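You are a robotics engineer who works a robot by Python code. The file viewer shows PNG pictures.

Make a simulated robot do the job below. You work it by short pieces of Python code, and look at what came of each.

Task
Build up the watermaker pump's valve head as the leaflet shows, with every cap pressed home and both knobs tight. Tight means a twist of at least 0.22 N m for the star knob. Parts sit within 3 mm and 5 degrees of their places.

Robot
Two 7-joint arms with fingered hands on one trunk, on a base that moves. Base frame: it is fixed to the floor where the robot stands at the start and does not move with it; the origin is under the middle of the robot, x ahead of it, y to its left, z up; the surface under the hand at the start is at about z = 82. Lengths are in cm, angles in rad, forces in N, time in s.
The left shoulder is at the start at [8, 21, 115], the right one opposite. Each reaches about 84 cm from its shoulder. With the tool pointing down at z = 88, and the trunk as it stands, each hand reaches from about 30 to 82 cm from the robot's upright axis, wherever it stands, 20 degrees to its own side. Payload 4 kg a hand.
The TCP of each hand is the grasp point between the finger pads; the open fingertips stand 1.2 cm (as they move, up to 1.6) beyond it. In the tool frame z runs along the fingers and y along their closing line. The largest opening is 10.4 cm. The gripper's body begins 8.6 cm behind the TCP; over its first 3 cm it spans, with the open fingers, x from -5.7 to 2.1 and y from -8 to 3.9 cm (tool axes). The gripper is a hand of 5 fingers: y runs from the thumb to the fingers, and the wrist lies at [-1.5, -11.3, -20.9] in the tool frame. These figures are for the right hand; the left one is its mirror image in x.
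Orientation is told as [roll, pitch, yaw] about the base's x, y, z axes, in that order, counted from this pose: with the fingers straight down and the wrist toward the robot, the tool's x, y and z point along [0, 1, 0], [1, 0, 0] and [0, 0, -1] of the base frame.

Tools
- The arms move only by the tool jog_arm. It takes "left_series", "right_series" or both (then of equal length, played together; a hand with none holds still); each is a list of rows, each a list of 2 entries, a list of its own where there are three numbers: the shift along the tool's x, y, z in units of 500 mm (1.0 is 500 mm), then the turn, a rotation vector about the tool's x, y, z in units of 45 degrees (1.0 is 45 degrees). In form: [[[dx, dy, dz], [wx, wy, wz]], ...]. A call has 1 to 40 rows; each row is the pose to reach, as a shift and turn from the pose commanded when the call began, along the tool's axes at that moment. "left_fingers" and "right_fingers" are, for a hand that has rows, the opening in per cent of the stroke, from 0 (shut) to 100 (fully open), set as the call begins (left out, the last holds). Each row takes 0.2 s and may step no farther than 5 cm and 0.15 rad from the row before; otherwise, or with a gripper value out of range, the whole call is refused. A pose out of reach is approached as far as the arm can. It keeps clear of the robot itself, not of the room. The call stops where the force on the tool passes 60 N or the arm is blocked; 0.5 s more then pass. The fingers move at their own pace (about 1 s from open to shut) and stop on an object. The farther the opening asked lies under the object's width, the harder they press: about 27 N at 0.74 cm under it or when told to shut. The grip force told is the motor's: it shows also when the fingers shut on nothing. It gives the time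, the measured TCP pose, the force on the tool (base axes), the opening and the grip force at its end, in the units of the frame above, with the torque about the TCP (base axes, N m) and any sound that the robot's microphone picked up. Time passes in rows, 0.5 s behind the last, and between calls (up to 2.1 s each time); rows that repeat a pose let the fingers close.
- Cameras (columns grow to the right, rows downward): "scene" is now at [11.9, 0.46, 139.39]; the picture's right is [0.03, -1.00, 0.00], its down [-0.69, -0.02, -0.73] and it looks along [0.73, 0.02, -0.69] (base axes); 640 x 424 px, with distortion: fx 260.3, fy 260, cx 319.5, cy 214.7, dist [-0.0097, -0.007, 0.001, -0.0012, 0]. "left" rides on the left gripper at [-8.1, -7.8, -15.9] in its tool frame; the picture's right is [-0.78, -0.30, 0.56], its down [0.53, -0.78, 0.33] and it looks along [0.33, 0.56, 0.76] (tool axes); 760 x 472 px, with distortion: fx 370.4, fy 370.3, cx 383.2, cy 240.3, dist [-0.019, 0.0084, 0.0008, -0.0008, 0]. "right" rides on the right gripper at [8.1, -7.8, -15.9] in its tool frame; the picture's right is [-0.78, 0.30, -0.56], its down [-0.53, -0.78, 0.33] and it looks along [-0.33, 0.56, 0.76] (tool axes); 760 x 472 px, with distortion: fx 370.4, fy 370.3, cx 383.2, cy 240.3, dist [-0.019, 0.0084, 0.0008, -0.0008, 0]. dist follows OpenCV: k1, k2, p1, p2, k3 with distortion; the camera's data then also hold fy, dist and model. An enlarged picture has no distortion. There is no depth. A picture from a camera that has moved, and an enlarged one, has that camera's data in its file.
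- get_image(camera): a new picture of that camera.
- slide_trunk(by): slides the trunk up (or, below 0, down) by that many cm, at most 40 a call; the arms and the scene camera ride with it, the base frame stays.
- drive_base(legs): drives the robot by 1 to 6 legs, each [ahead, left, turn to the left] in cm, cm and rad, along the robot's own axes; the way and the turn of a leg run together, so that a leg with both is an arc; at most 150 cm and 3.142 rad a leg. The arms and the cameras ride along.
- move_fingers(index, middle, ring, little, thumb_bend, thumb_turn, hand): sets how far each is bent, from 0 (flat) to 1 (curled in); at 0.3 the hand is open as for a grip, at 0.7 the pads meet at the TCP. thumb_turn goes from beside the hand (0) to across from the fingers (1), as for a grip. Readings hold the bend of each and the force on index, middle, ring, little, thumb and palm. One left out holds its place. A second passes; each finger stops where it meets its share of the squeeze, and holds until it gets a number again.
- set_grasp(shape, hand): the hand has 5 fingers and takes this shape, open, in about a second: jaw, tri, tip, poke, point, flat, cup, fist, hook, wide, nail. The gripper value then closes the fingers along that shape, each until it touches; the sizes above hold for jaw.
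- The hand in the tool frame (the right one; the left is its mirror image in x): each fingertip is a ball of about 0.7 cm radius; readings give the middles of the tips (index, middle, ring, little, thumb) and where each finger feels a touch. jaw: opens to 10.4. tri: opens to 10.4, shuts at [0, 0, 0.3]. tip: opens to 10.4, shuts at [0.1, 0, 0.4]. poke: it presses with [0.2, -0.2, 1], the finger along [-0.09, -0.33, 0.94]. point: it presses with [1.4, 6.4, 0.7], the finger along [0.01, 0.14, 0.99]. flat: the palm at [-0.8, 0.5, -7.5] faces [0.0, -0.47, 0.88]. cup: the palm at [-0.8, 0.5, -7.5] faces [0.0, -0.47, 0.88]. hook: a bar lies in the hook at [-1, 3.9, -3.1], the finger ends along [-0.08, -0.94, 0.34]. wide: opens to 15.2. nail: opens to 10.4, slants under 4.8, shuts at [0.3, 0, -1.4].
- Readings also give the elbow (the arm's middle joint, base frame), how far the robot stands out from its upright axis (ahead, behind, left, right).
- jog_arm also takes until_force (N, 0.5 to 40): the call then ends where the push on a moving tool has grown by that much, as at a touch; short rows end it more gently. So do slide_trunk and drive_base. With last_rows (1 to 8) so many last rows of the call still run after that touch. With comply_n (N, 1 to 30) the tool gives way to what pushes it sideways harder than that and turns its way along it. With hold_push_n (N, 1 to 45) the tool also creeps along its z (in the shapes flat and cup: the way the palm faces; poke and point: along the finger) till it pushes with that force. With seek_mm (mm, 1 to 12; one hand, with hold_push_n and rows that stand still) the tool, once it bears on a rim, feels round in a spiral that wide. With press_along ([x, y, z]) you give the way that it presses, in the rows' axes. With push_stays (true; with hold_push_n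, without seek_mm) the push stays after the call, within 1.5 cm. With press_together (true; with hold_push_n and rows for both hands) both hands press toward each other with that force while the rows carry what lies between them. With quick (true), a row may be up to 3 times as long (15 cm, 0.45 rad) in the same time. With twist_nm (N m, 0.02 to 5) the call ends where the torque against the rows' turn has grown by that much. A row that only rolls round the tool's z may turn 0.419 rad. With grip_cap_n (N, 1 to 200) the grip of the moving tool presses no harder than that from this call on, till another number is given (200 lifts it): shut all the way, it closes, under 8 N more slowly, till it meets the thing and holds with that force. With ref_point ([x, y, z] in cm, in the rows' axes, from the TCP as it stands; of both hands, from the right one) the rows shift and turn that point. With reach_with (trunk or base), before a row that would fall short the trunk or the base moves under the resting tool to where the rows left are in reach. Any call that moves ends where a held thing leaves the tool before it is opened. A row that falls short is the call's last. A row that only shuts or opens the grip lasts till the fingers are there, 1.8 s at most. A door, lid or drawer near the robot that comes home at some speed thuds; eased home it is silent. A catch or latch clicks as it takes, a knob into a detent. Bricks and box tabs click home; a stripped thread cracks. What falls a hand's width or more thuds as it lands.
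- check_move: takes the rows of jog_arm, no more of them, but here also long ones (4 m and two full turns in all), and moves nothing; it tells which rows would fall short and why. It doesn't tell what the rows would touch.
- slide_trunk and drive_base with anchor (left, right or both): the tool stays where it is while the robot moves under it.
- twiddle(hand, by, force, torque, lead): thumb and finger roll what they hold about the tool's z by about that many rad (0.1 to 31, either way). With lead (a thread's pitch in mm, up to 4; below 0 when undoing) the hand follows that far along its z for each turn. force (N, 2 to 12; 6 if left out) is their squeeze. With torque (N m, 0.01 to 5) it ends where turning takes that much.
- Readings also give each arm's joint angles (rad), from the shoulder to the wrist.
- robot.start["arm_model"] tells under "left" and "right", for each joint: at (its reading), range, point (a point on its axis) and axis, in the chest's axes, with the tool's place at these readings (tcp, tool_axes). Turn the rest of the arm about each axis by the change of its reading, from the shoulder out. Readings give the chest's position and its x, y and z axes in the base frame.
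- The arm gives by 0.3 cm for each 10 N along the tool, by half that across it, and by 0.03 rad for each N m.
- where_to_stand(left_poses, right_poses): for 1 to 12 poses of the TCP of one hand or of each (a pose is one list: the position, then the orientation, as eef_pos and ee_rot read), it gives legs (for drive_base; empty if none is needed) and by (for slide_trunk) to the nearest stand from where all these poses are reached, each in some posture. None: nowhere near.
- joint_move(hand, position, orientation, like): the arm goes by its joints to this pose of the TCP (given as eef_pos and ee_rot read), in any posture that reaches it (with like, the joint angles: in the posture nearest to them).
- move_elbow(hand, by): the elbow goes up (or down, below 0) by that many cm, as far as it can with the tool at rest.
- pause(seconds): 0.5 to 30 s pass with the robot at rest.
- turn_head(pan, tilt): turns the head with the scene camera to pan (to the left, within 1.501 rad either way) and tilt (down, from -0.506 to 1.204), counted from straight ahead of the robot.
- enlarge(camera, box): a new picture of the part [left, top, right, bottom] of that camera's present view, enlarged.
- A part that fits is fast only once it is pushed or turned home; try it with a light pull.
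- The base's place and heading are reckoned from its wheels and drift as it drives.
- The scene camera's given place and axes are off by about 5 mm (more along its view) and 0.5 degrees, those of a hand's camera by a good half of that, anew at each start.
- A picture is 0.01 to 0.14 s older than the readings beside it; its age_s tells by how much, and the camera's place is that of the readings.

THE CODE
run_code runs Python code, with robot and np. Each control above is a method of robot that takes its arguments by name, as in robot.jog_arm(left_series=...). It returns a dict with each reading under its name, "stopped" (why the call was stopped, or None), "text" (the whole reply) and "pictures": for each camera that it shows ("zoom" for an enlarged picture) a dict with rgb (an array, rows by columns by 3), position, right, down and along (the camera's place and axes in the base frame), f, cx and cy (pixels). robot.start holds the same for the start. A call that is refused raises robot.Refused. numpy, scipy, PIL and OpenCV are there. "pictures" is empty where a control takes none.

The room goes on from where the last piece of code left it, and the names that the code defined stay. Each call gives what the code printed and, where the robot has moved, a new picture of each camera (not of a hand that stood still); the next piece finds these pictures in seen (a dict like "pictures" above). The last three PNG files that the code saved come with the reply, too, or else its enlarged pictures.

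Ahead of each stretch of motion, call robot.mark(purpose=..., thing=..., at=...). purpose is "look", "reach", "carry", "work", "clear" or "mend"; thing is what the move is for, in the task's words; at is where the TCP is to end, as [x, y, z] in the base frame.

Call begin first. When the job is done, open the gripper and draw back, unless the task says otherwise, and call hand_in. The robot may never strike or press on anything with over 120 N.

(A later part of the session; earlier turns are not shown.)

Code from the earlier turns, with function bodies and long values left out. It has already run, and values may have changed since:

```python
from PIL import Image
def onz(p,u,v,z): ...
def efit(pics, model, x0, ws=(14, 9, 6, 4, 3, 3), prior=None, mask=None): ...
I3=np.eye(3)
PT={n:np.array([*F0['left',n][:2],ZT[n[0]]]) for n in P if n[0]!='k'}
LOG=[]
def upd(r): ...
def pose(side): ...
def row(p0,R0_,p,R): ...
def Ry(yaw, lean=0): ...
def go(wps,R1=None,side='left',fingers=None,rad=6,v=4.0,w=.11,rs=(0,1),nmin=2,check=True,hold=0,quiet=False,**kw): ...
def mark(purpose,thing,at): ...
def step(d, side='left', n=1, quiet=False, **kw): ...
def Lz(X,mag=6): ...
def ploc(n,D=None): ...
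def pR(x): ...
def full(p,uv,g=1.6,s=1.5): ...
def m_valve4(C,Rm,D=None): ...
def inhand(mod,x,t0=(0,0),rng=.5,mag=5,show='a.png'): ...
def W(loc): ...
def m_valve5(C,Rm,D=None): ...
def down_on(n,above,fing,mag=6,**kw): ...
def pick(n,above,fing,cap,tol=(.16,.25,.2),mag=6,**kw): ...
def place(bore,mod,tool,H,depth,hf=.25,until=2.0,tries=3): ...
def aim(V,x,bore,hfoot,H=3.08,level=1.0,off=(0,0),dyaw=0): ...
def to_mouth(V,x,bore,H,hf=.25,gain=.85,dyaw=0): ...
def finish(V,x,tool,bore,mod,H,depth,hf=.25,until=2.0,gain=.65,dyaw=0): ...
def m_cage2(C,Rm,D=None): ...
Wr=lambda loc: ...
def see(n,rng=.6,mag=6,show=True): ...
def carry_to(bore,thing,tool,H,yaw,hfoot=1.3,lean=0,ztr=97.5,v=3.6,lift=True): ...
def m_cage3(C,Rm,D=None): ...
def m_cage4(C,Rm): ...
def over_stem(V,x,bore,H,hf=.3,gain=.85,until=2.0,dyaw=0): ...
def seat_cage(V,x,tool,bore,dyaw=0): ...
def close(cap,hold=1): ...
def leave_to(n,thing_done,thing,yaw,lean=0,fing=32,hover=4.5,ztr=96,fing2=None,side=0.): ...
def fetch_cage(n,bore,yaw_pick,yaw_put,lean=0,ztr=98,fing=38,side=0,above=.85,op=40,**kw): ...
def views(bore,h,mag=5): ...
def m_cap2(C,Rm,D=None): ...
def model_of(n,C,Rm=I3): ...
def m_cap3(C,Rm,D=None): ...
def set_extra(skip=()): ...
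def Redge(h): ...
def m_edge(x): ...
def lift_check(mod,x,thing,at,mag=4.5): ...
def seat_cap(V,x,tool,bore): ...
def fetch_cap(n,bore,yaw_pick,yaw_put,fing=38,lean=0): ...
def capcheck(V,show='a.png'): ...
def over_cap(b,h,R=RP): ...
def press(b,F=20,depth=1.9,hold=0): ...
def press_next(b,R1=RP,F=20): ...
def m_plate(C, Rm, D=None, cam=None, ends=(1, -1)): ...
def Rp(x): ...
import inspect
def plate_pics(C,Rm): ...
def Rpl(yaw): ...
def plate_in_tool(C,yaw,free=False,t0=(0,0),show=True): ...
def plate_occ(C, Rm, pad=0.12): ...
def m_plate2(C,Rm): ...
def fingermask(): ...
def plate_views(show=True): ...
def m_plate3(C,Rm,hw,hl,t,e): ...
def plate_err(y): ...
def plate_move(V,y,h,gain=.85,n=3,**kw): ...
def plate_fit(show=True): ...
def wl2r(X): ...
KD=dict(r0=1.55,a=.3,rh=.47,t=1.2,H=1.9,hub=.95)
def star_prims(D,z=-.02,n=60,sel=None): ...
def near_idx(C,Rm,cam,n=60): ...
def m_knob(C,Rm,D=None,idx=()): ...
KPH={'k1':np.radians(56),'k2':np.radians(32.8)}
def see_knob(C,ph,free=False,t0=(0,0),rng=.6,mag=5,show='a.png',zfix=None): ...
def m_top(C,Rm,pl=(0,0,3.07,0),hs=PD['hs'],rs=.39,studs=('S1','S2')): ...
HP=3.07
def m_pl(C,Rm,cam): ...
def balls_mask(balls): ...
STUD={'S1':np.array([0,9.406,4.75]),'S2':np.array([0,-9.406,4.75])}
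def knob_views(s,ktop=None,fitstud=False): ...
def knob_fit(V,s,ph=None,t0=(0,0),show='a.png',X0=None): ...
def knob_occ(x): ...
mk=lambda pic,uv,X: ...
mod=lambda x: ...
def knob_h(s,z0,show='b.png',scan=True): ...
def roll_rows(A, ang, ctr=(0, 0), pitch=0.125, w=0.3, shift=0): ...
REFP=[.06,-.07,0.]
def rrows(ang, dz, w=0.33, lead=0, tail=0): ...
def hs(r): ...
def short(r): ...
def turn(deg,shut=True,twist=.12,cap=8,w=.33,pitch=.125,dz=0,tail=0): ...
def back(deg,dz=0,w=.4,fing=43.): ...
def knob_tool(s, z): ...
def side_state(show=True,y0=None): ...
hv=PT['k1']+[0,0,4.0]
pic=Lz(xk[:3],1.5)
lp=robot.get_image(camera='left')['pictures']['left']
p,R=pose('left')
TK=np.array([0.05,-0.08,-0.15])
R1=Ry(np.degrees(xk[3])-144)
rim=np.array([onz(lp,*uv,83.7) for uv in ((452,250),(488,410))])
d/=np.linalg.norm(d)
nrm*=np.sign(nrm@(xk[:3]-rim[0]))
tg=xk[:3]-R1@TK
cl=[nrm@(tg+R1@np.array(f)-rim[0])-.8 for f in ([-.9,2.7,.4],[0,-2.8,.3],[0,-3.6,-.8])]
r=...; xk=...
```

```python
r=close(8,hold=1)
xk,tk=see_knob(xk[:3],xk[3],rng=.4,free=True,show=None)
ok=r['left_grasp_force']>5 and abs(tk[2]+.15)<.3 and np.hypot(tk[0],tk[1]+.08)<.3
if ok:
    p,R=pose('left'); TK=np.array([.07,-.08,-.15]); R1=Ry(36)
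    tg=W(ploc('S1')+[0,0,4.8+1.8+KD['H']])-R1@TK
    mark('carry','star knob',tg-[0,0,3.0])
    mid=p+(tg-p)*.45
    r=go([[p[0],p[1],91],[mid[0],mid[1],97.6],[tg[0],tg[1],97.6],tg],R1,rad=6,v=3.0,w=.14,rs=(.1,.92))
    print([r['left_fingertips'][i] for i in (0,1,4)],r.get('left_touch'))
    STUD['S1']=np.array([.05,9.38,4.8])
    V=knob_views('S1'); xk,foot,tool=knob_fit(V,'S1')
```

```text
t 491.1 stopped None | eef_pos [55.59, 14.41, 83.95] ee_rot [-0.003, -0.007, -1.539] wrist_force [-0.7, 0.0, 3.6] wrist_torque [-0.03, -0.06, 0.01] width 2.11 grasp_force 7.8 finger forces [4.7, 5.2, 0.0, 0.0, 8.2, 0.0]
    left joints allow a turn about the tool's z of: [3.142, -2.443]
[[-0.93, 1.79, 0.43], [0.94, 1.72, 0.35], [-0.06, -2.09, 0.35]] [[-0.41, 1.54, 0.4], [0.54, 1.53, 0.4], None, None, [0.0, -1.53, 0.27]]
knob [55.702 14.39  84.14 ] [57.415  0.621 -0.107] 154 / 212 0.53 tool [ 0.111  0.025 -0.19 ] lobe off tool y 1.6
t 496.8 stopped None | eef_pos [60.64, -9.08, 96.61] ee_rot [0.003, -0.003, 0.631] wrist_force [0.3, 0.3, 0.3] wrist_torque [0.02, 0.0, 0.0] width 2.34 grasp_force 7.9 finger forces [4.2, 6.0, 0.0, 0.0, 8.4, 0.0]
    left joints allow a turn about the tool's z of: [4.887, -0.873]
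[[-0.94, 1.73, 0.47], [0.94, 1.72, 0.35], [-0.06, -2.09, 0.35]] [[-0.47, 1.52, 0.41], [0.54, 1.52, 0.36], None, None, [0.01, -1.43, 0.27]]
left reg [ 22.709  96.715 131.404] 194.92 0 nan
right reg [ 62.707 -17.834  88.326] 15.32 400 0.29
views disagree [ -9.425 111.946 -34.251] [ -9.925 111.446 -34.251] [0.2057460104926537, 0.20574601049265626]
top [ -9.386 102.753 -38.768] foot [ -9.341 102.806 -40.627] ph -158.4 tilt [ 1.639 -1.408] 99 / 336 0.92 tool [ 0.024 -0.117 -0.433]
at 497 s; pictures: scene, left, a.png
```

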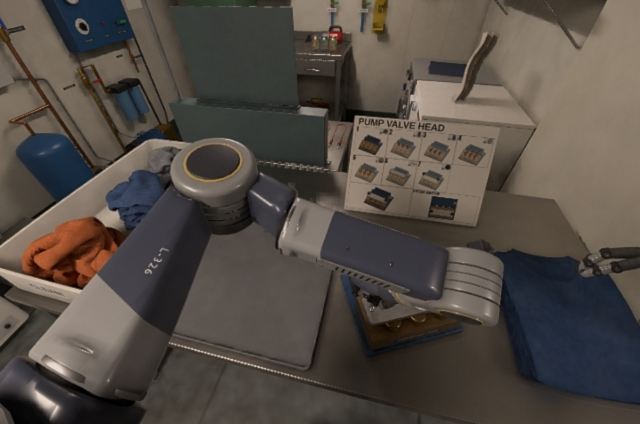

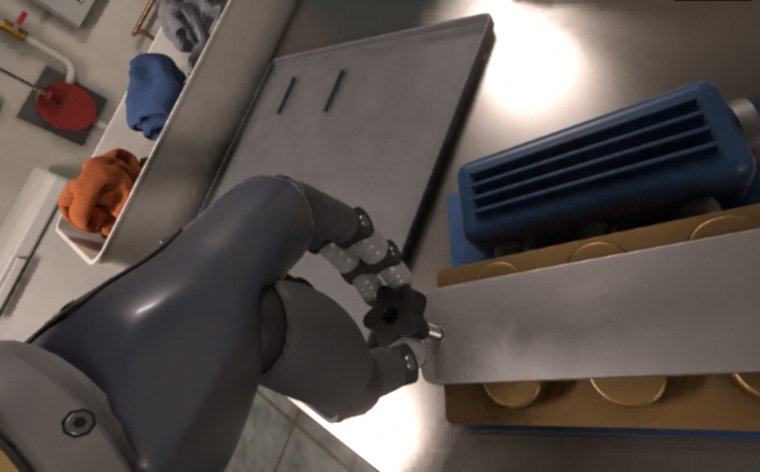

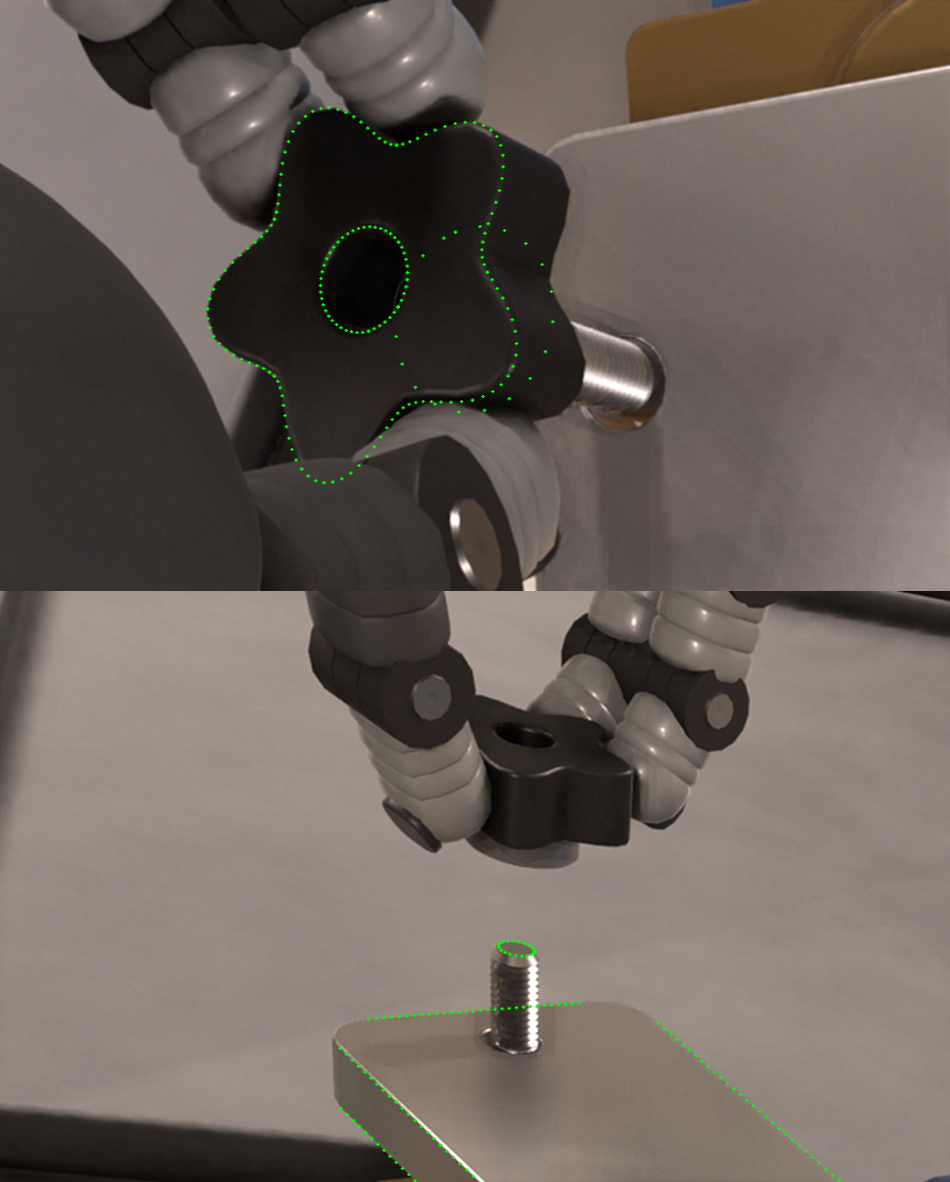

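```python
src_=inspect.getsource(knob_views)
src_=src_.replace("mod=lambda x:[(pr,x[:3]+pR([*x[:4],*xp[4:]])@[0,0,HP],pR([*x[:4],*xp[4:]]))]",
 "mod=lambda x:[(pr,x[:3]+pR([*x[:4],*xp[4:]])@[0,0,HP],pR([*x[:4],*xp[4:]]))]+[(q,x[:3]+pR([*x[:4],*xp[4:]])@c,pR([*x[:4],*xp[4:]])) for q,c in XP[cam]]")
src_=src_.replace("km=balls_mask([(kt-[0,0,.3],1.9),(kt-[0,0,1.],1.9),(kt-[0,0,1.7],1.1)])","km=balls_mask([(kt+1.3*(R[:,1]*np.cos(a)+R[:,0]*np.sin(a))+[0,0,z],.62) for a in np.arange(5)*2*np.pi/5 for z in (-.3,-.9,-1.05)]+[(kt+[0,0,z],q) for z,q in ((-.5,1.4),(-1.,1.3),(-1.6,1.))])")
src_=src_.replace("[(W(ploc(q)+[0,0,z]),.5) for q in ('S1','S2') for z in (3.4,3.9,4.4,4.7)]","[(W(ploc(q)+[0,0,z]),.42) for q in ('S1','S2') for z in (3.7,4.0,4.4,4.7)]")
src_=src_.replace("l=Lz(W(ploc(s)*[1,.75,1]+[-.5,0,HP]),2.2)","l=Lz(W(ploc(s)*[1,.5,1]+[-.5,0,HP]),1.7)")
exec(src_); KV_SRC=src_
XP={'left':[([('c',-.02,.5,'near')],np.array([0,9.48,HP]))],'right':[([('c',-.02,.5,'near')],np.array([0,9.48,HP]))]}
V=knob_views('S1')
mk=lambda pic,uv,X:V['km'](pic,uv,X)&V['fm'](pic,uv,X)
eb,inf=efit([V['l'],V['lv']],lambda v:[([('l',(-4.9,v[0],0),(-3.6,v[0],0),14),('l',(4.2,v[0],0),(4.9,v[0],0),10)],np.zeros(3),I3)],[10.65],ws=(10,6,4,3),mask=mk); print('block end',eb,inf['inl'])
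mod=lambda x:[([('s',HP+.2,4.5,.372)],np.array([x[0],x[1],0]),I3)]
for ks in (['lv'],['rv']):
    h,inf=efit([V[k] for k in ks],mod,[0.05,9.42],ws=(10,8,6,4,3),mask=mk,prior=lambda x:(x-[0.05,9.42])/.3); 
    o=V[ks[0]]['position'][:2]-h; o/=np.linalg.norm(o); print('stud',ks,h,'view dir',o,'across',(h-[0,9.48])@[-o[1],o[0]],inf['inl'],inf['n'])
hs_,inf=efit([V['rv']],lambda y:[([('c',4.8,.28,'all')],np.array([y[0],y[1],0]),I3)],[.05,9.4],ws=(12,8,6,4,3)); print('stud top at 4.8',hs_,inf['inl'])
xk,foot,tool=knob_fit(V,'S1')
```

```text
left reg [ 35.811  49.521 131.274] 195.32 0 nan
right reg [ 62.704 -17.839  88.331] 15.32 428 0.30
block end [10.65] 0
stud ['lv'] [0.05 9.42] view dir [-0.068  0.998] across -0.04577360863379192 2 16
stud ['rv'] [0.054 9.491] view dir [-0.461 -0.888] across 0.04333605339035829 18 16
stud top at 4.8 [-0.002  9.356] 45
views disagree [ -8.472  63.03  -34.289] [ -8.972  62.53  -34.289] [0.18868028716623064, 0.18868028716622817]
top [ -8.43   53.846 -38.794] foot [ -8.377  53.901 -40.653] ph -158.8 tilt [ 1.673 -1.606] 95 / 336 0.95 tool [ 0.016 -0.124 -0.444]
at 497 s; pictures: a.png
```

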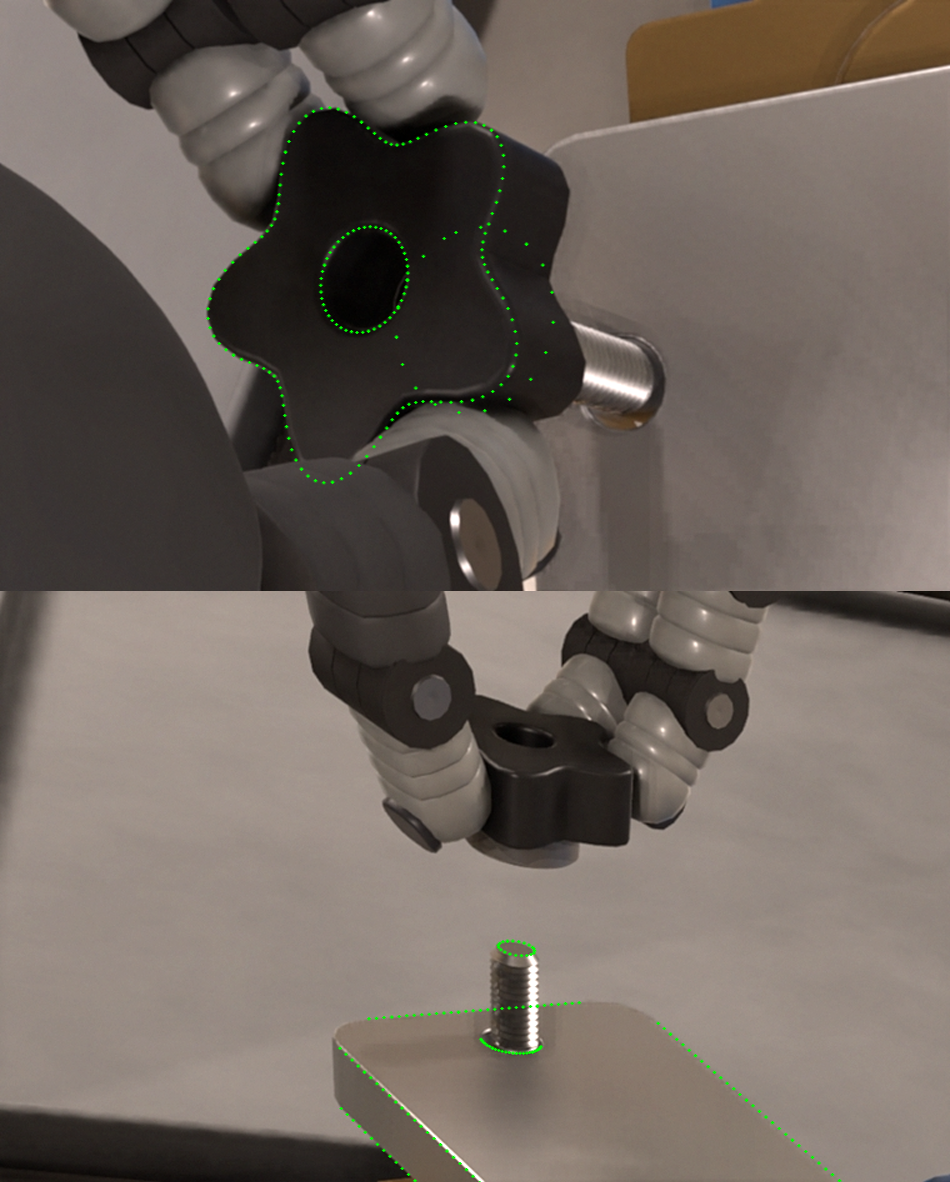

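```python
src_=KV_SRC.replace("x,inf=efit(pics,mod,x0,ws=(10,8,6,4,3,2.5,2.5),mask=mk)","x,inf=efit(pics,mod,x0,ws=(14,10,8,6,4,3,2.5,2.5),mask=mk,prior=lambda x:(x[:3]-x0[:3])/.2)")
exec(src_); KV_SRC=src_
def blockend(v): return ([('l',(-4.9,v,0),(-3.0,v,0),30),('l',(4.2,v,0),(4.9,v,0),16)],np.zeros(3))
XP['left']=[([('c',-.02,.5,'near')],np.array([0,9.48,HP])),blockend(10.68)]
V=knob_views('S1')
Image.fromarray(np.vstack([full(V['l'],V['il']['uv'][0],s=1.25),full(V['lv'],V['il']['uv'][1],s=1.25)])).save('b.png')
```

```text
left reg [ 62.943 -18.126  88.376] 15.84 208 0.37
right reg [ 62.705 -17.834  88.328] 15.32 432 0.31
at 497 s; pictures: b.png
```

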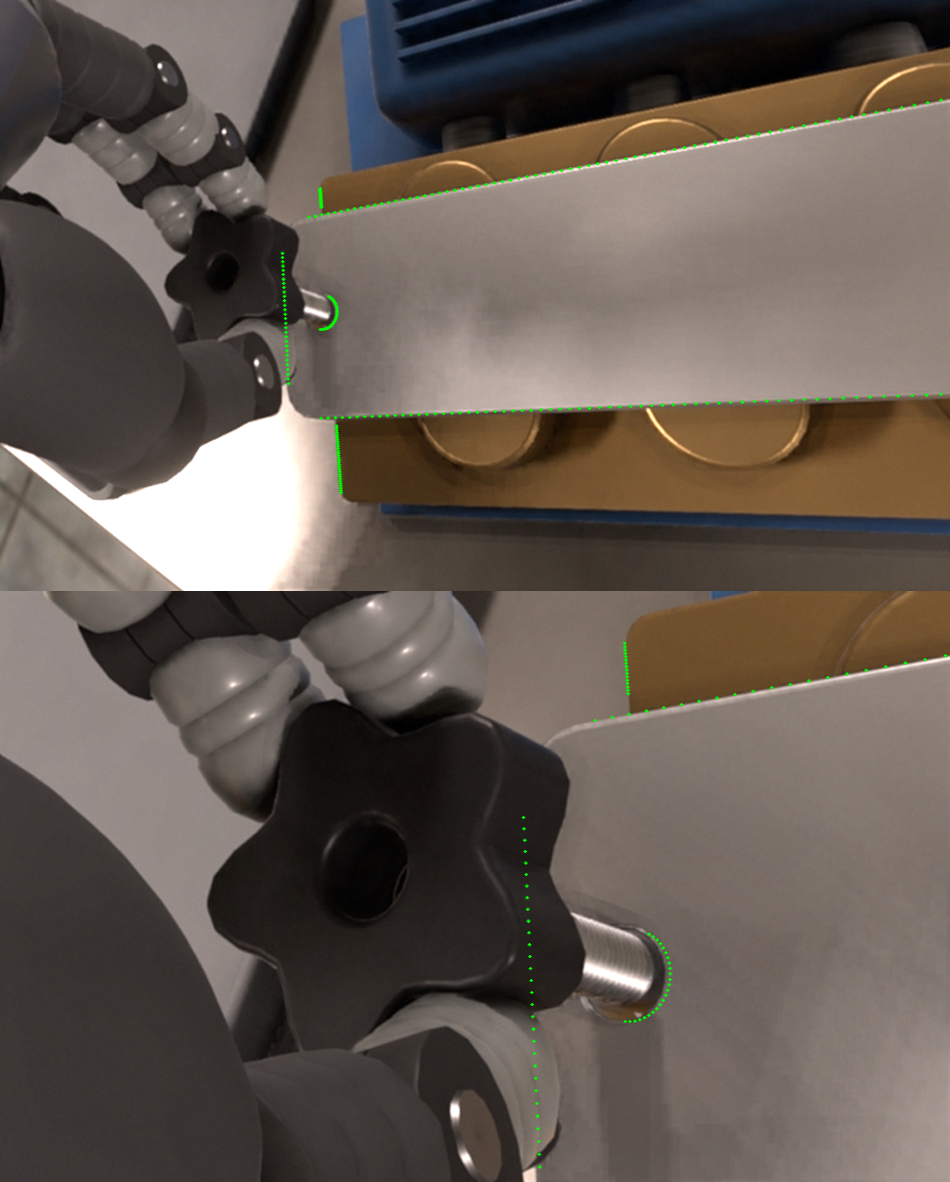

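```python
mk=lambda pic,uv,X:V['km'](pic,uv,X)&V['fm'](pic,uv,X)
for ks in (['lv'],['rv']):
    h,inf=efit([V[k] for k in ks],lambda h:[([('c',-.02,.49,'near')],np.array([h[0],h[1],HP]),I3)],[0,9.48],ws=(8,6,4,3),mask=mk); print('hole',ks,h,inf['inl'],inf['n'])
eb,inf=efit([V['l'],V['lv']],lambda v:[(*blockend(v[0]),I3)],[10.68],ws=(10,6,4,3),mask=mk); print('block end',eb,inf['inl'])
mod=lambda x:[([('s',HP+.2,4.5,.372)],np.array([x[0],x[1],0]),I3)]
for ks in (['lv'],['rv']):
    h,inf=efit([V[k] for k in ks],mod,[0.05,9.45],ws=(10,8,6,4,3),mask=mk,prior=lambda x:(x-[0.05,9.45])/.3); 
    o=V[ks[0]]['position'][:2]-h; o/=np.linalg.norm(o); print('stud',ks,h,'view dir',o,'across',(h-[0,9.48])@[-o[1],o[0]],inf['inl'],inf['n'])
for zt_ in (4.7,4.75,4.8):
    hs_,inf=efit([V['rv']],lambda y:[([('c',zt_,.28,'all')],np.array([y[0],y[1],0]),I3)],[.05,9.4],ws=(12,8,6,4,3)); print('stud top at',zt_,hs_,inf['inl'])
STUD['S1']=np.array([.05,9.46,4.75])
xk,foot,tool=knob_fit(V,'S1')
```

```text
hole ['lv'] [0.004 9.531] 22 24
hole ['rv'] [0.001 9.577] 18 24
block end [10.68] 62
stud ['lv'] [-0.152  8.991] view dir [-0.37  -0.929] across 0.03993690424798391 10 16
stud ['rv'] [0.065 9.513] view dir [-0.46  -0.888] across 0.04248323579324073 18 16
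stud top at 4.7 [0.102 9.558] 45
stud top at 4.75 [0.05  9.458] 45
stud top at 4.8 [-0.002  9.357] 45
top [0.146 0.001 3.71 ] foot [ 0.086 -0.015  1.851] ph 21.4 tilt [-0.507  1.842] 247 / 424 0.68 tool [ 0.112 -0.01  -0.258]
at 497 s; pictures: a.png
```

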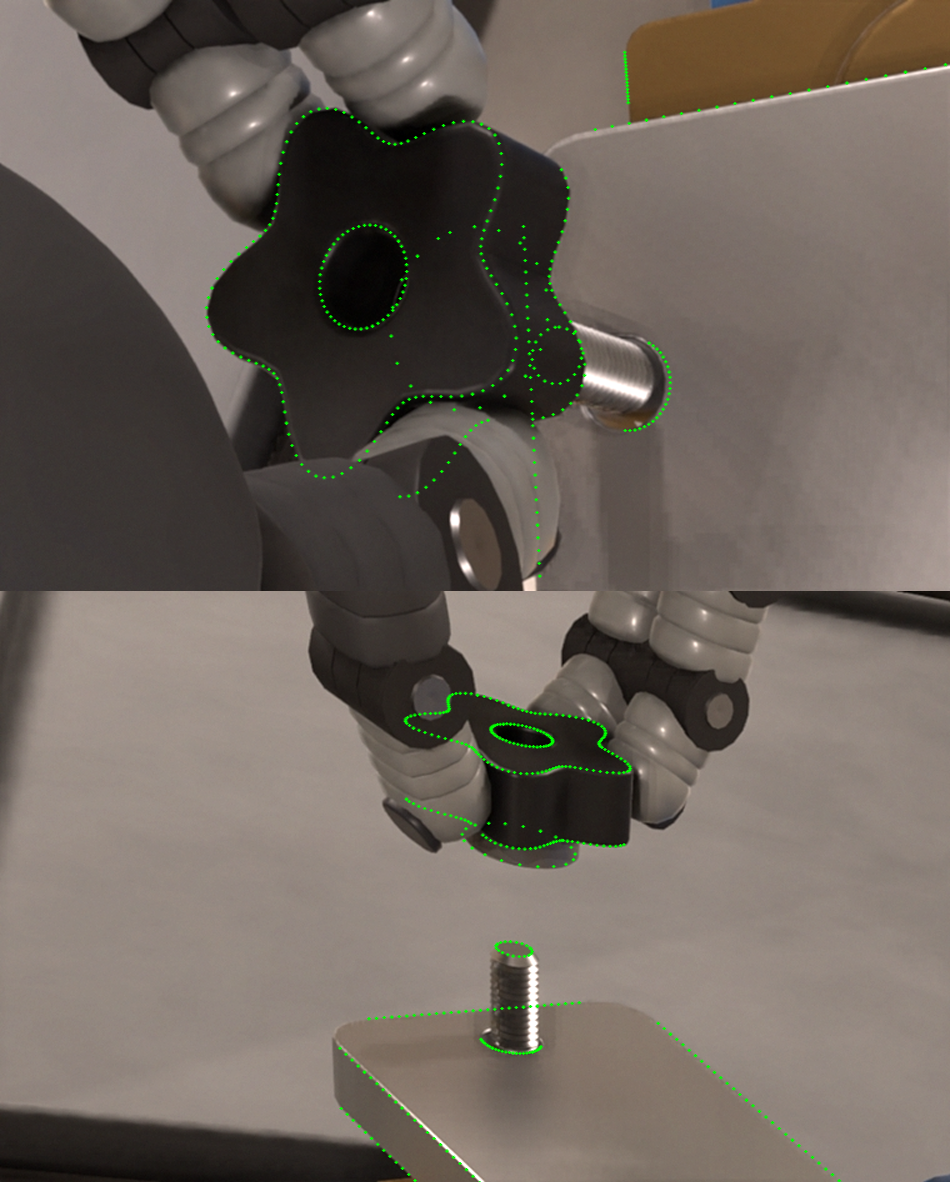

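```python
STUD['S1']=np.array([.07,9.51,4.73]); TK=np.array([.11,-.01,-.24])
foot=xk[:3]+Rp(xk)@[0,0,-KD['H']]-STUD['S1']; top=xk[:3]-STUD['S1']; e=(.3*top+.7*foot)[:2]
r=step(pR(V['xl'])@np.array([-.8*e[0],-.8*e[1],.3-foot[2]]),n=3)
V=knob_views('S1'); xk,foot,tool=knob_fit(V,'S1')
```

```text
t 497.9 stopped None | eef_pos [60.44, -8.9, 94.97] ee_rot [0.001, -0.003, 0.631] wrist_force [-0.3, 0.5, -0.8] wrist_torque [0.02, 0.0, -0.01] width 2.34 grasp_force 8.4 finger forces [4.2, 6.0, 0.1, 0.0, 8.5, 0.0]
    left joints allow a turn about the tool's z of: [1.745, -0.873]
left reg [ 62.86  -17.96   88.269] 15.85 206 0.34
right reg [ 62.697 -17.849  88.315] 15.30 453 0.32
top [ 0.017 -0.01   2.191] foot [-0.021 -0.03   0.331] ph 20.8 tilt [-0.63   1.171] 245 / 424 0.61 tool [ 0.113 -0.014 -0.252]
at 498 s; pictures: scene, left, a.png
```

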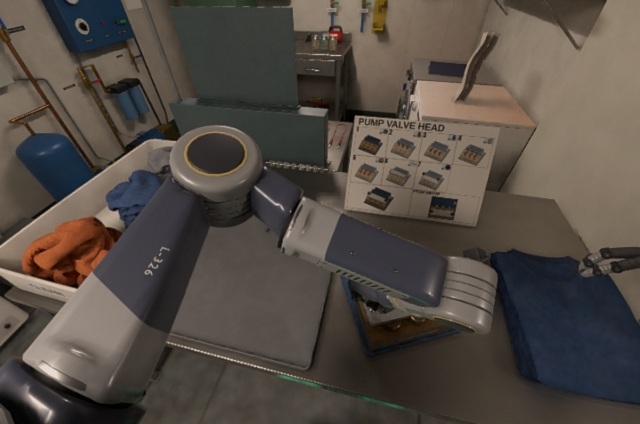

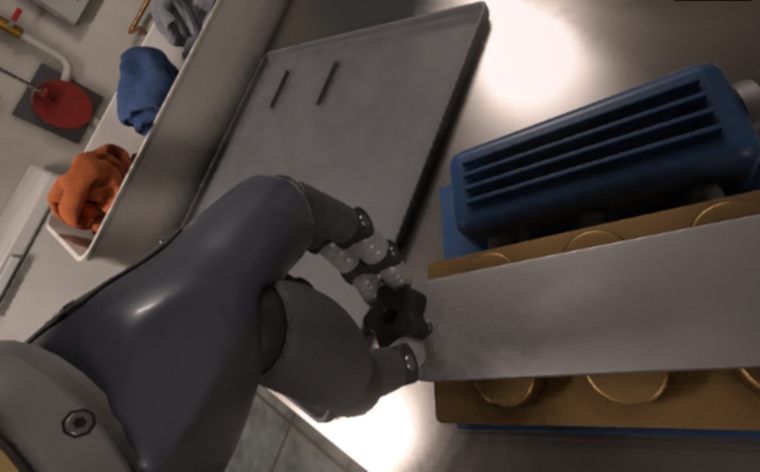

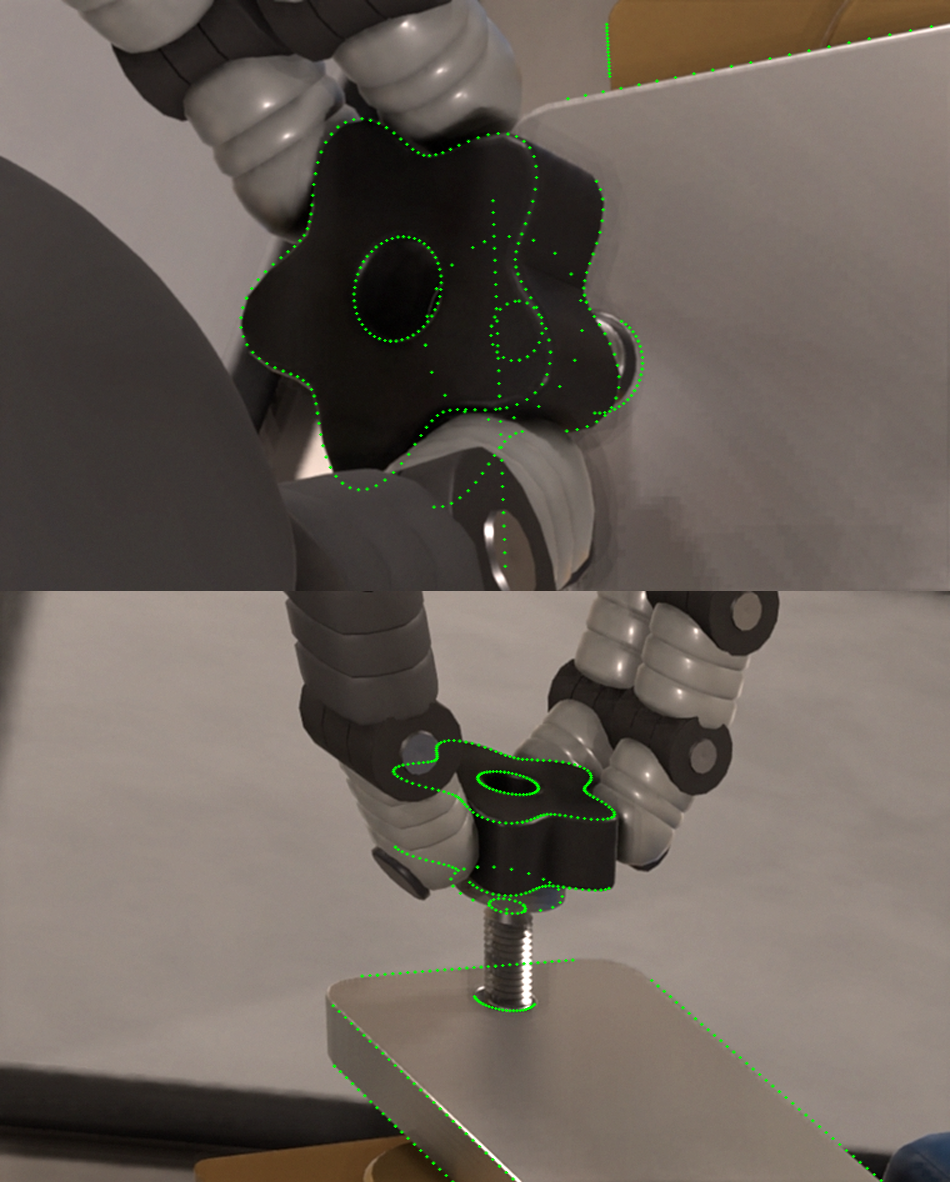

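```python
p,R=pose('left'); lat=pR(V['xl'])@np.array([-.7*foot[0],-.7*foot[1],0])
zs=[.15,.35,.6,.85,1.1,1.3,1.45,1.6,1.72,1.84,1.96]
r=upd(robot.jog_arm(left_series=[row(p,R,p+lat-[0,0,z],R) for z in zs],until_force=2.5)); short(r); print(pose('left')[0]-p,r.get('left_touch'))
y=knob_h('S1',5.45); t,off=knob_tool('S1',y[0])
c=robot.check_move(left_series=rrows(np.radians(216),.07,.33)); print(c['text'][:300])
```

```text
t 500.4 stopped in row 10 (left hand): the force on the tool changed by as muc [60.54, -8.77, 93.52] yaw 36.2 F [-0.2, 0.2, 0.0] T [0.02, 0.0, -0.02] ff [5.7, 7.1, 8.7] w 2.17 []
[ 0.1   0.13 -1.45] [[-0.38, 1.4, 0.47], [0.62, 1.38, 0.42], None, None, [0.0, -1.55, 0.28]]
knob S1 top 5.397 gap 0.467 phase 19.5 108 0.95 | plate reg [ 0.03   0.044 -0.027] 392 0.30
   in tool [ 0.153 -0.087 -0.249] lobe cw of tool y by -0.9 113
every row is in reach
left fingertips at the last pose, as now bent (base frame): [[58.9, -8.1, 93.0], [58.8, -9.8, 93.0], [61.0, -11.4, 100.0], [61.2, -12.6, 100.5], [62.6, -8.9, 93.1]]
at 500 s; pictures: scene, left, b.png
```

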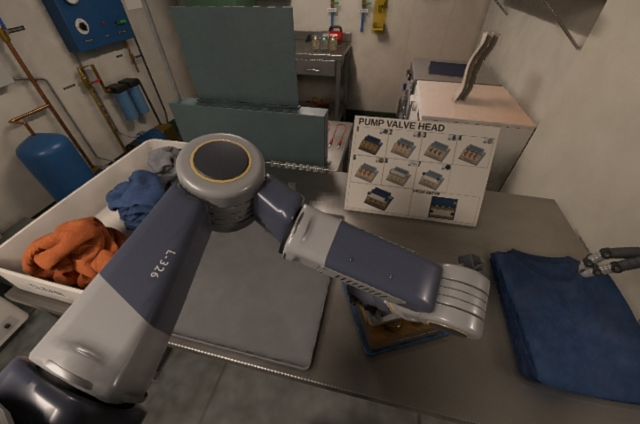

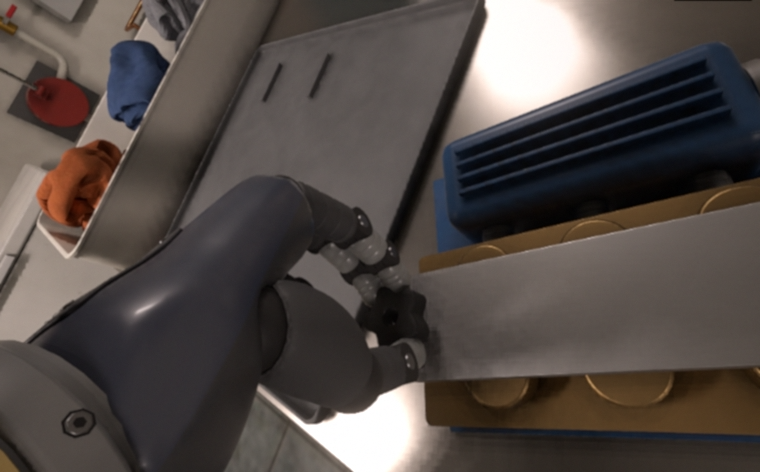

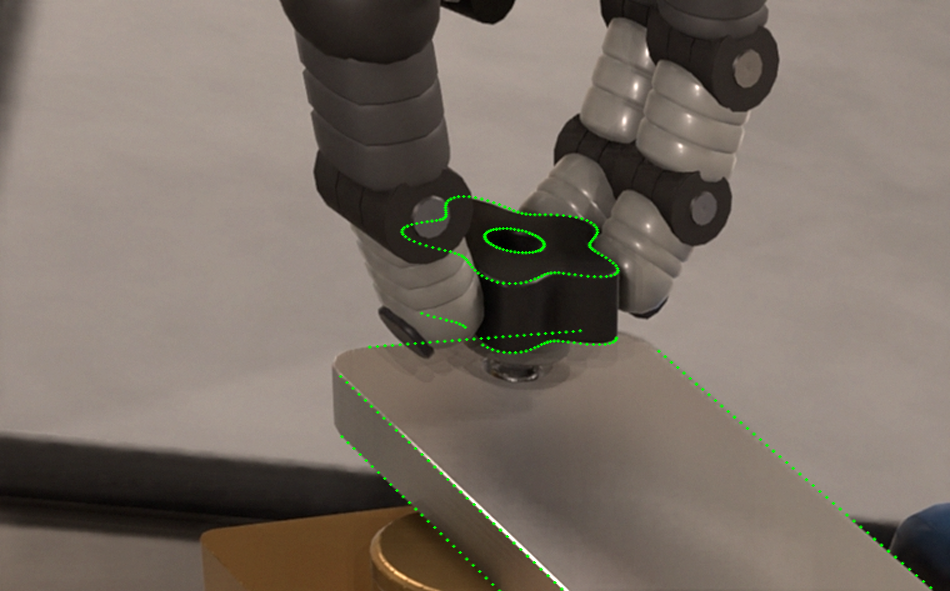

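```python
REFP=[.07,-.08,0.]; p,R=pose('left'); mark('work','star knob',p-[0,0,.5]); TOT=0
r=turn(216,shut=False,w=.3,dz=.03); TOT+=216
print(r['left_elbow'],r['left_joint angles'])
```

```text
t 503.8 None [60.27, -8.92, 93.44] yaw -179.7 F [-0.4, 1.0, 1.2] T [0.02, -0.02, 0.04] ff [4.1, 6.7, 9.2] w 2.11 []
[60.66, 17.74, 116.59] [-0.19, 1.503, -1.621, 0.946, 2.133, -1.759, -1.976]
at 504 s; pictures: scene, left
```

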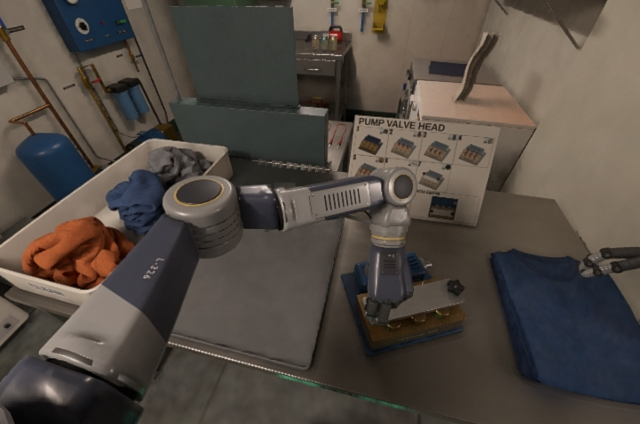

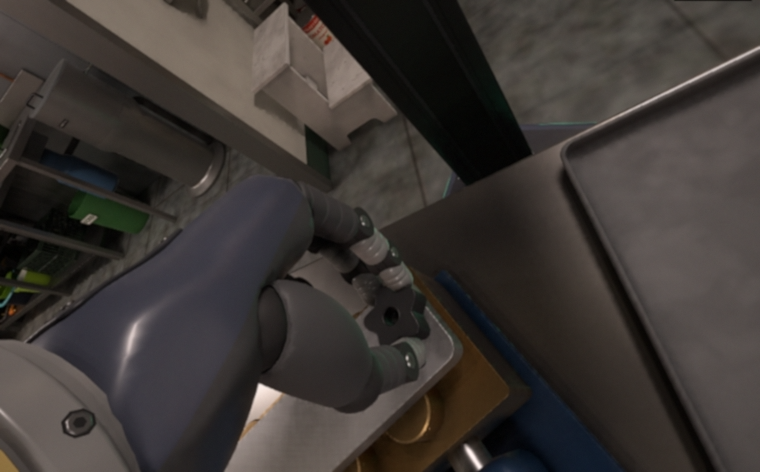

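```python
for k in range(5):
    r=back(216)
    if r['stopped'] or hs(r): break
    y=knob_h('S1',y[0]-.075); t,off=knob_tool('S1',y[0]); print('   total',TOT)
    if np.hypot(t[0]-.12,t[1]+.07)>.25 or abs(off)>12 or y[0]<5.0: print('check'); break
    r=turn(216); TOT+=216
    if r['stopped'] or hs(r): break
print(TOT)
```

```text
t 508.1 None [60.52, -8.87, 93.49] yaw 36.5 F [-0.6, -0.7, -0.5] T [0.01, -0.02, 0.0] ff [0.0, 0.1, 0.0] w 4.35 []
knob S1 top 5.327 gap 0.397 phase 23.9 145 0.75 | plate reg [ 0.058  0.106 -0.075] 392 0.33
   in tool [ 0.242 -0.033 -0.19 ] lobe cw of tool y by -1.5 135
   total 216
t 512.3 None [60.37, -8.9, 93.27] yaw -179.6 F [-0.8, -0.1, -0.1] T [0.02, 0.02, 0.03] ff [5.1, 3.5, 7.9] w 2.28 []
t 516.4 None [60.53, -8.77, 93.35] yaw 36.2 F [-0.7, -0.6, -0.2] T [0.01, 0.02, 0.03] ff [0.0, 0.1, 0.1] w 4.54 []
knob S1 top 5.254 gap 0.324 phase 26.6 145 0.76 | plate reg [ 0.065  0.131 -0.074] 391 0.33
   in tool [ 0.172 -0.109 -0.237] lobe cw of tool y by -5.4 137
   total 432
t 520.9 None [60.35, -8.81, 93.23] yaw -179.8 F [-0.1, 0.7, 0.0] T [-0.01, 0.0, 0.04] ff [5.7, 3.6, 8.6] w 2.28 []
t 525.2 None [60.47, -8.78, 93.13] yaw 36.2 F [-0.7, 0.9, 0.4] T [-0.01, -0.01, 0.01] ff [0.0, 0.0, 0.0] w 4.46 []
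knob S1 top 5.180 gap 0.250 phase 27.1 150 0.82 | plate reg [ 0.063  0.104 -0.069] 389 0.30
   in tool [ 0.116  0.009 -0.274] lobe cw of tool y by -6.0 134
   total 648
t 529.4 None [60.3, -8.74, 93.07] yaw 179.9 F [-0.3, 1.1, 0.8] T [0.02, -0.03, 0.03] ff [3.1, 6.0, 7.3] w 2.35 []
t 533.5 None [60.56, -8.93, 93.17] yaw 36.0 F [-0.6, -0.1, -0.5] T [0.01, 0.01, 0.03] ff [0.0, 0.1, 0.0] w 4.48 []
knob S1 top 5.103 gap 0.173 phase 25.2 138 0.78 | plate reg [ 0.059  0.115 -0.067] 391 0.33
   in tool [ 0.228  0.011 -0.246] lobe cw of tool y by -3.5 135
   total 864
t 537.9 None [60.35, -8.77, 92.98] yaw -180.0 F [0.7, 0.3, 1.7] T [0.01, -0.01, 0.06] ff [3.3, 4.9, 8.1] w 2.27 []
t 542.1 None [60.61, -8.97, 93.11] yaw 36.3 F [0.4, 1.3, -0.7] T [0.0, 0.02, -0.02] ff [0.1, 0.0, 0.1] w 4.24 []
knob S1 top 5.036 gap 0.106 phase 26.3 136 0.82 | plate reg [ 0.064  0.115 -0.091] 376 0.31
   in tool [ 0.305  0.013 -0.183] lobe cw of tool y by -4.5 128
   total 1080
t 546.4 None [60.36, -8.83, 92.94] yaw -179.5 F [-0.8, 1.6, -0.7] T [0.01, 0.02, 0.06] ff [5.5, 4.1, 9.0] w 2.1 []
1296
at 546 s; pictures: scene, left, b.png
```

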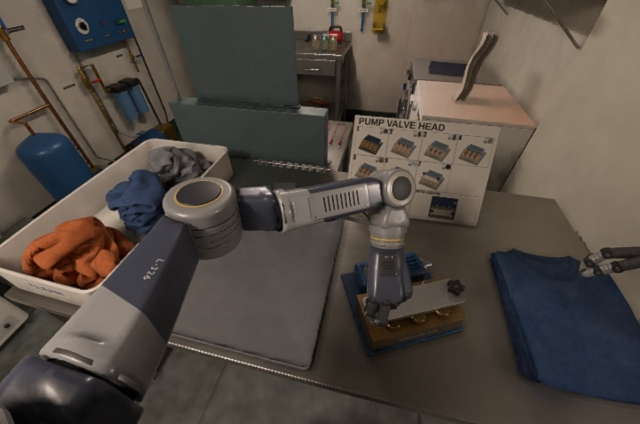

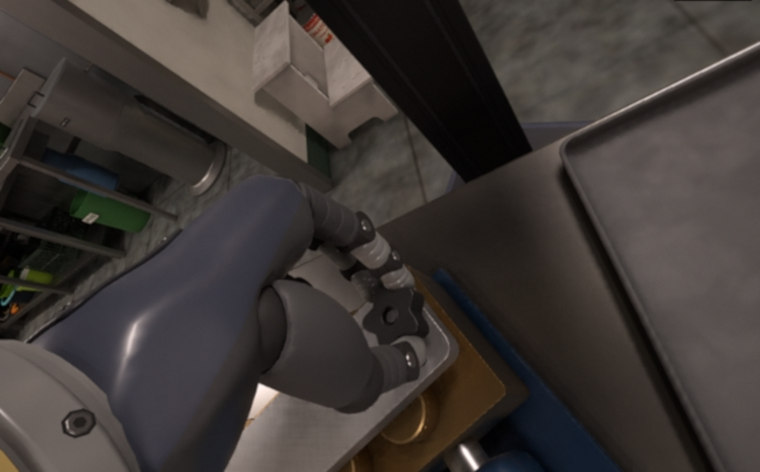

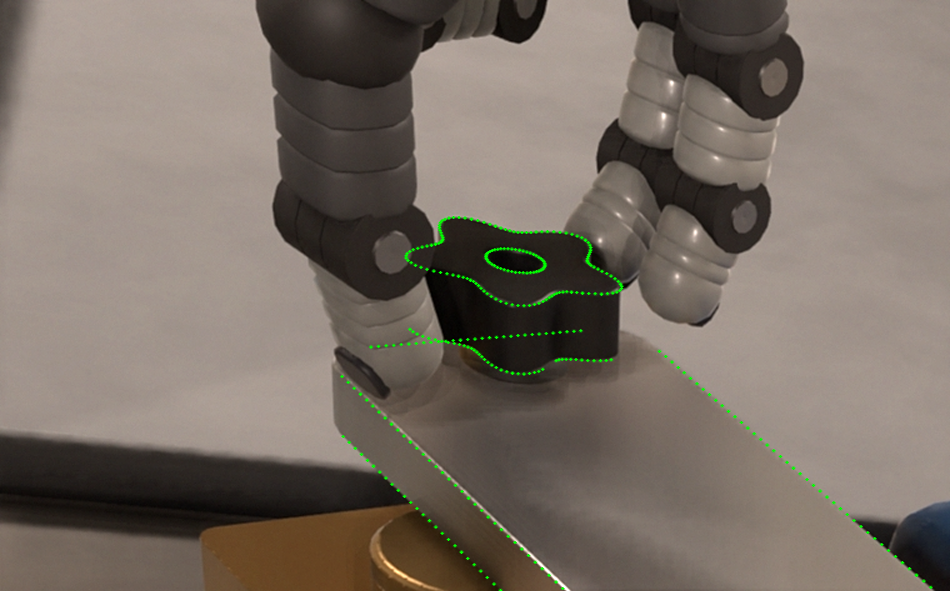

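```python
r=back(216); y=knob_h('S1',y[0]-.075,show=None); t,off=knob_tool('S1',y[0])
r=turn(216,w=.13,twist=.14,cap=15,tail=0); print(r['stopped'])
KNOBBED=['S1','S2']
ys=side_state()
```

```text
t 551.1 None [60.47, -8.93, 93.05] yaw 36.1 F [0.2, 0.3, 0.5] T [-0.03, 0.02, 0.02] ff [0.0, 0.0, 0.0] w 4.43 []
knob S1 top 4.967 gap 0.037 phase 25.3 133 0.69 | plate reg [ 0.083  0.142 -0.101] 379 0.30
   in tool [ 0.23  -0.055 -0.252] lobe cw of tool y by -4.0 124
t 557.7 stopped in row 22 (left hand): the torque grew by the amount asked; th [60.43, -8.98, 93.02] yaw -111.6 F [-0.7, 1.4, 2.8] T [0.0, 0.0, 0.14] ff [6.2, 7.9, 14.7] w 2.23 []
stopped in row 22 (left hand): the torque grew by the amount asked; the commanded pose is now the measured one
block [ 0.004 -0.01   0.002] 191 0.29
plate u 0.044 z 3.057 yaw/tx/ty [-0.286 -0.077  0.252] top at S1 3.044 S2 3.069 641 0.17
B1 [ 0.004 -0.006  1.941] 63 0.26
B2 [0.021 0.026 1.909] 89 0.45
B3 [0.055 0.025 1.885] 53 0.42
at 558 s; pictures: scene, left, b.png
```

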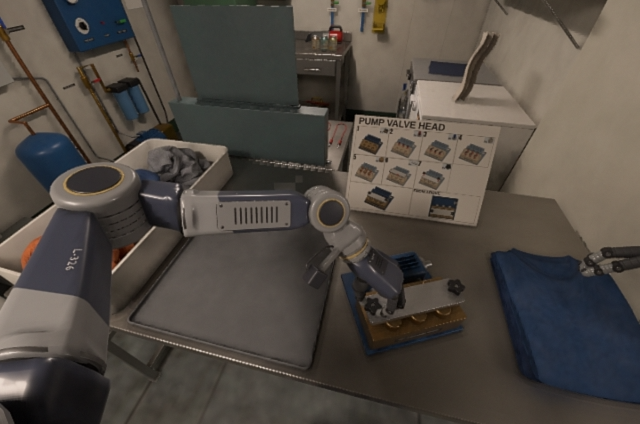

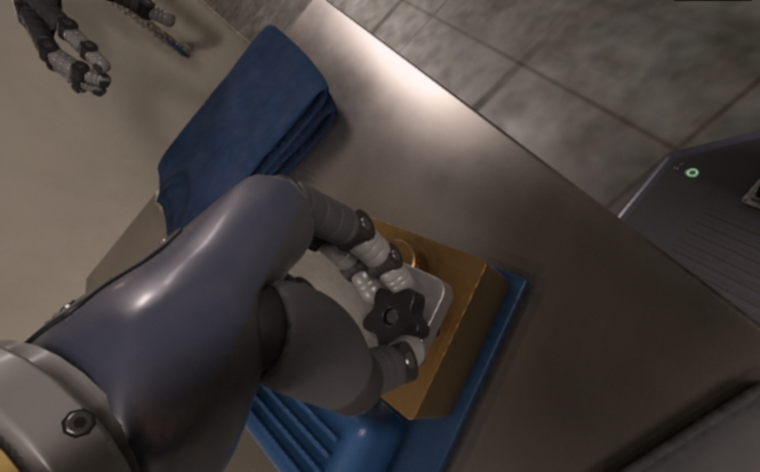

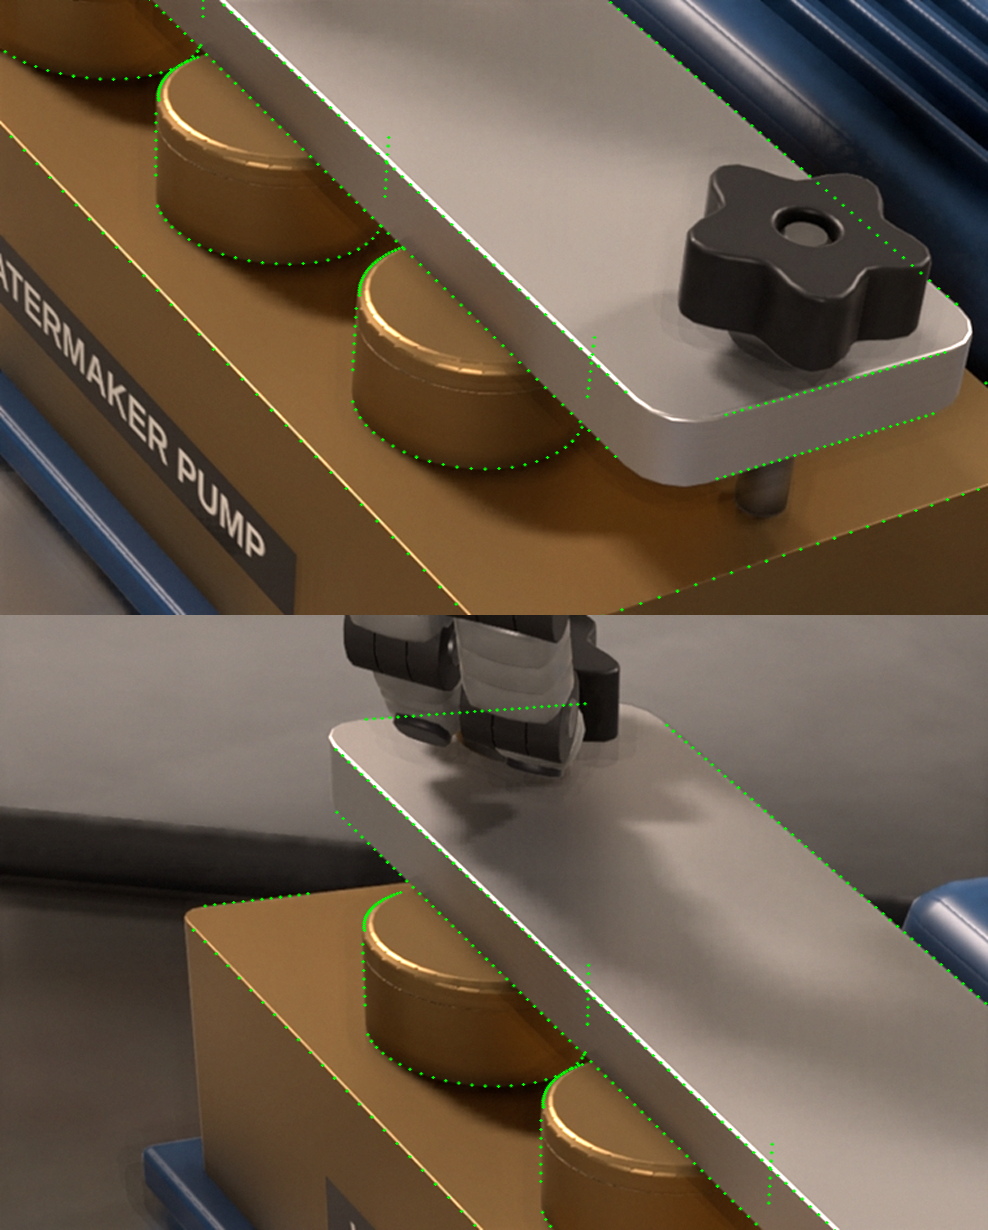

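```python
def tighten(deg,twist,w=.06,**kw):
    r=upd(robot.jog_arm(left_series=rrows(np.radians(deg),0,w),ref_point=REFP,twist_nm=twist,**kw)); short(r); print([r['left_fingertips'][i] for i in (0,1,4)],r.get('left_touch')); return r
t,off=knob_tool('S1',y[0])
r=tighten(50,.18,left_fingers=0.,grip_cap_n=20)
t,off=knob_tool('S1',y[0])
```

```text
in tool [ 0.212 -0.024 -0.136] lobe cw of tool y by -4.0 150
t 565.0 stopped in row 16 (left hand): the torque grew by the amount asked; th [60.28, -8.8, 93.03] yaw -159.9 F [-0.1, 1.7, 0.2] T [-0.01, 0.02, 0.25] ff [9.8, 11.9, 21.0] w 2.17 []
[[-0.86, 1.55, 0.46], [0.87, 1.98, 0.34], [-0.09, -1.89, 0.22]] [[-0.69, 1.0, 0.46], [0.56, 1.69, 0.37], None, None, [0.08, -1.59, 0.15]]
   in tool [ 0.246 -0.018 -0.146] lobe cw of tool y by -5.8 139
at 565 s; pictures: scene, left, 1391_zoom.png, 1394_zoom.png
```

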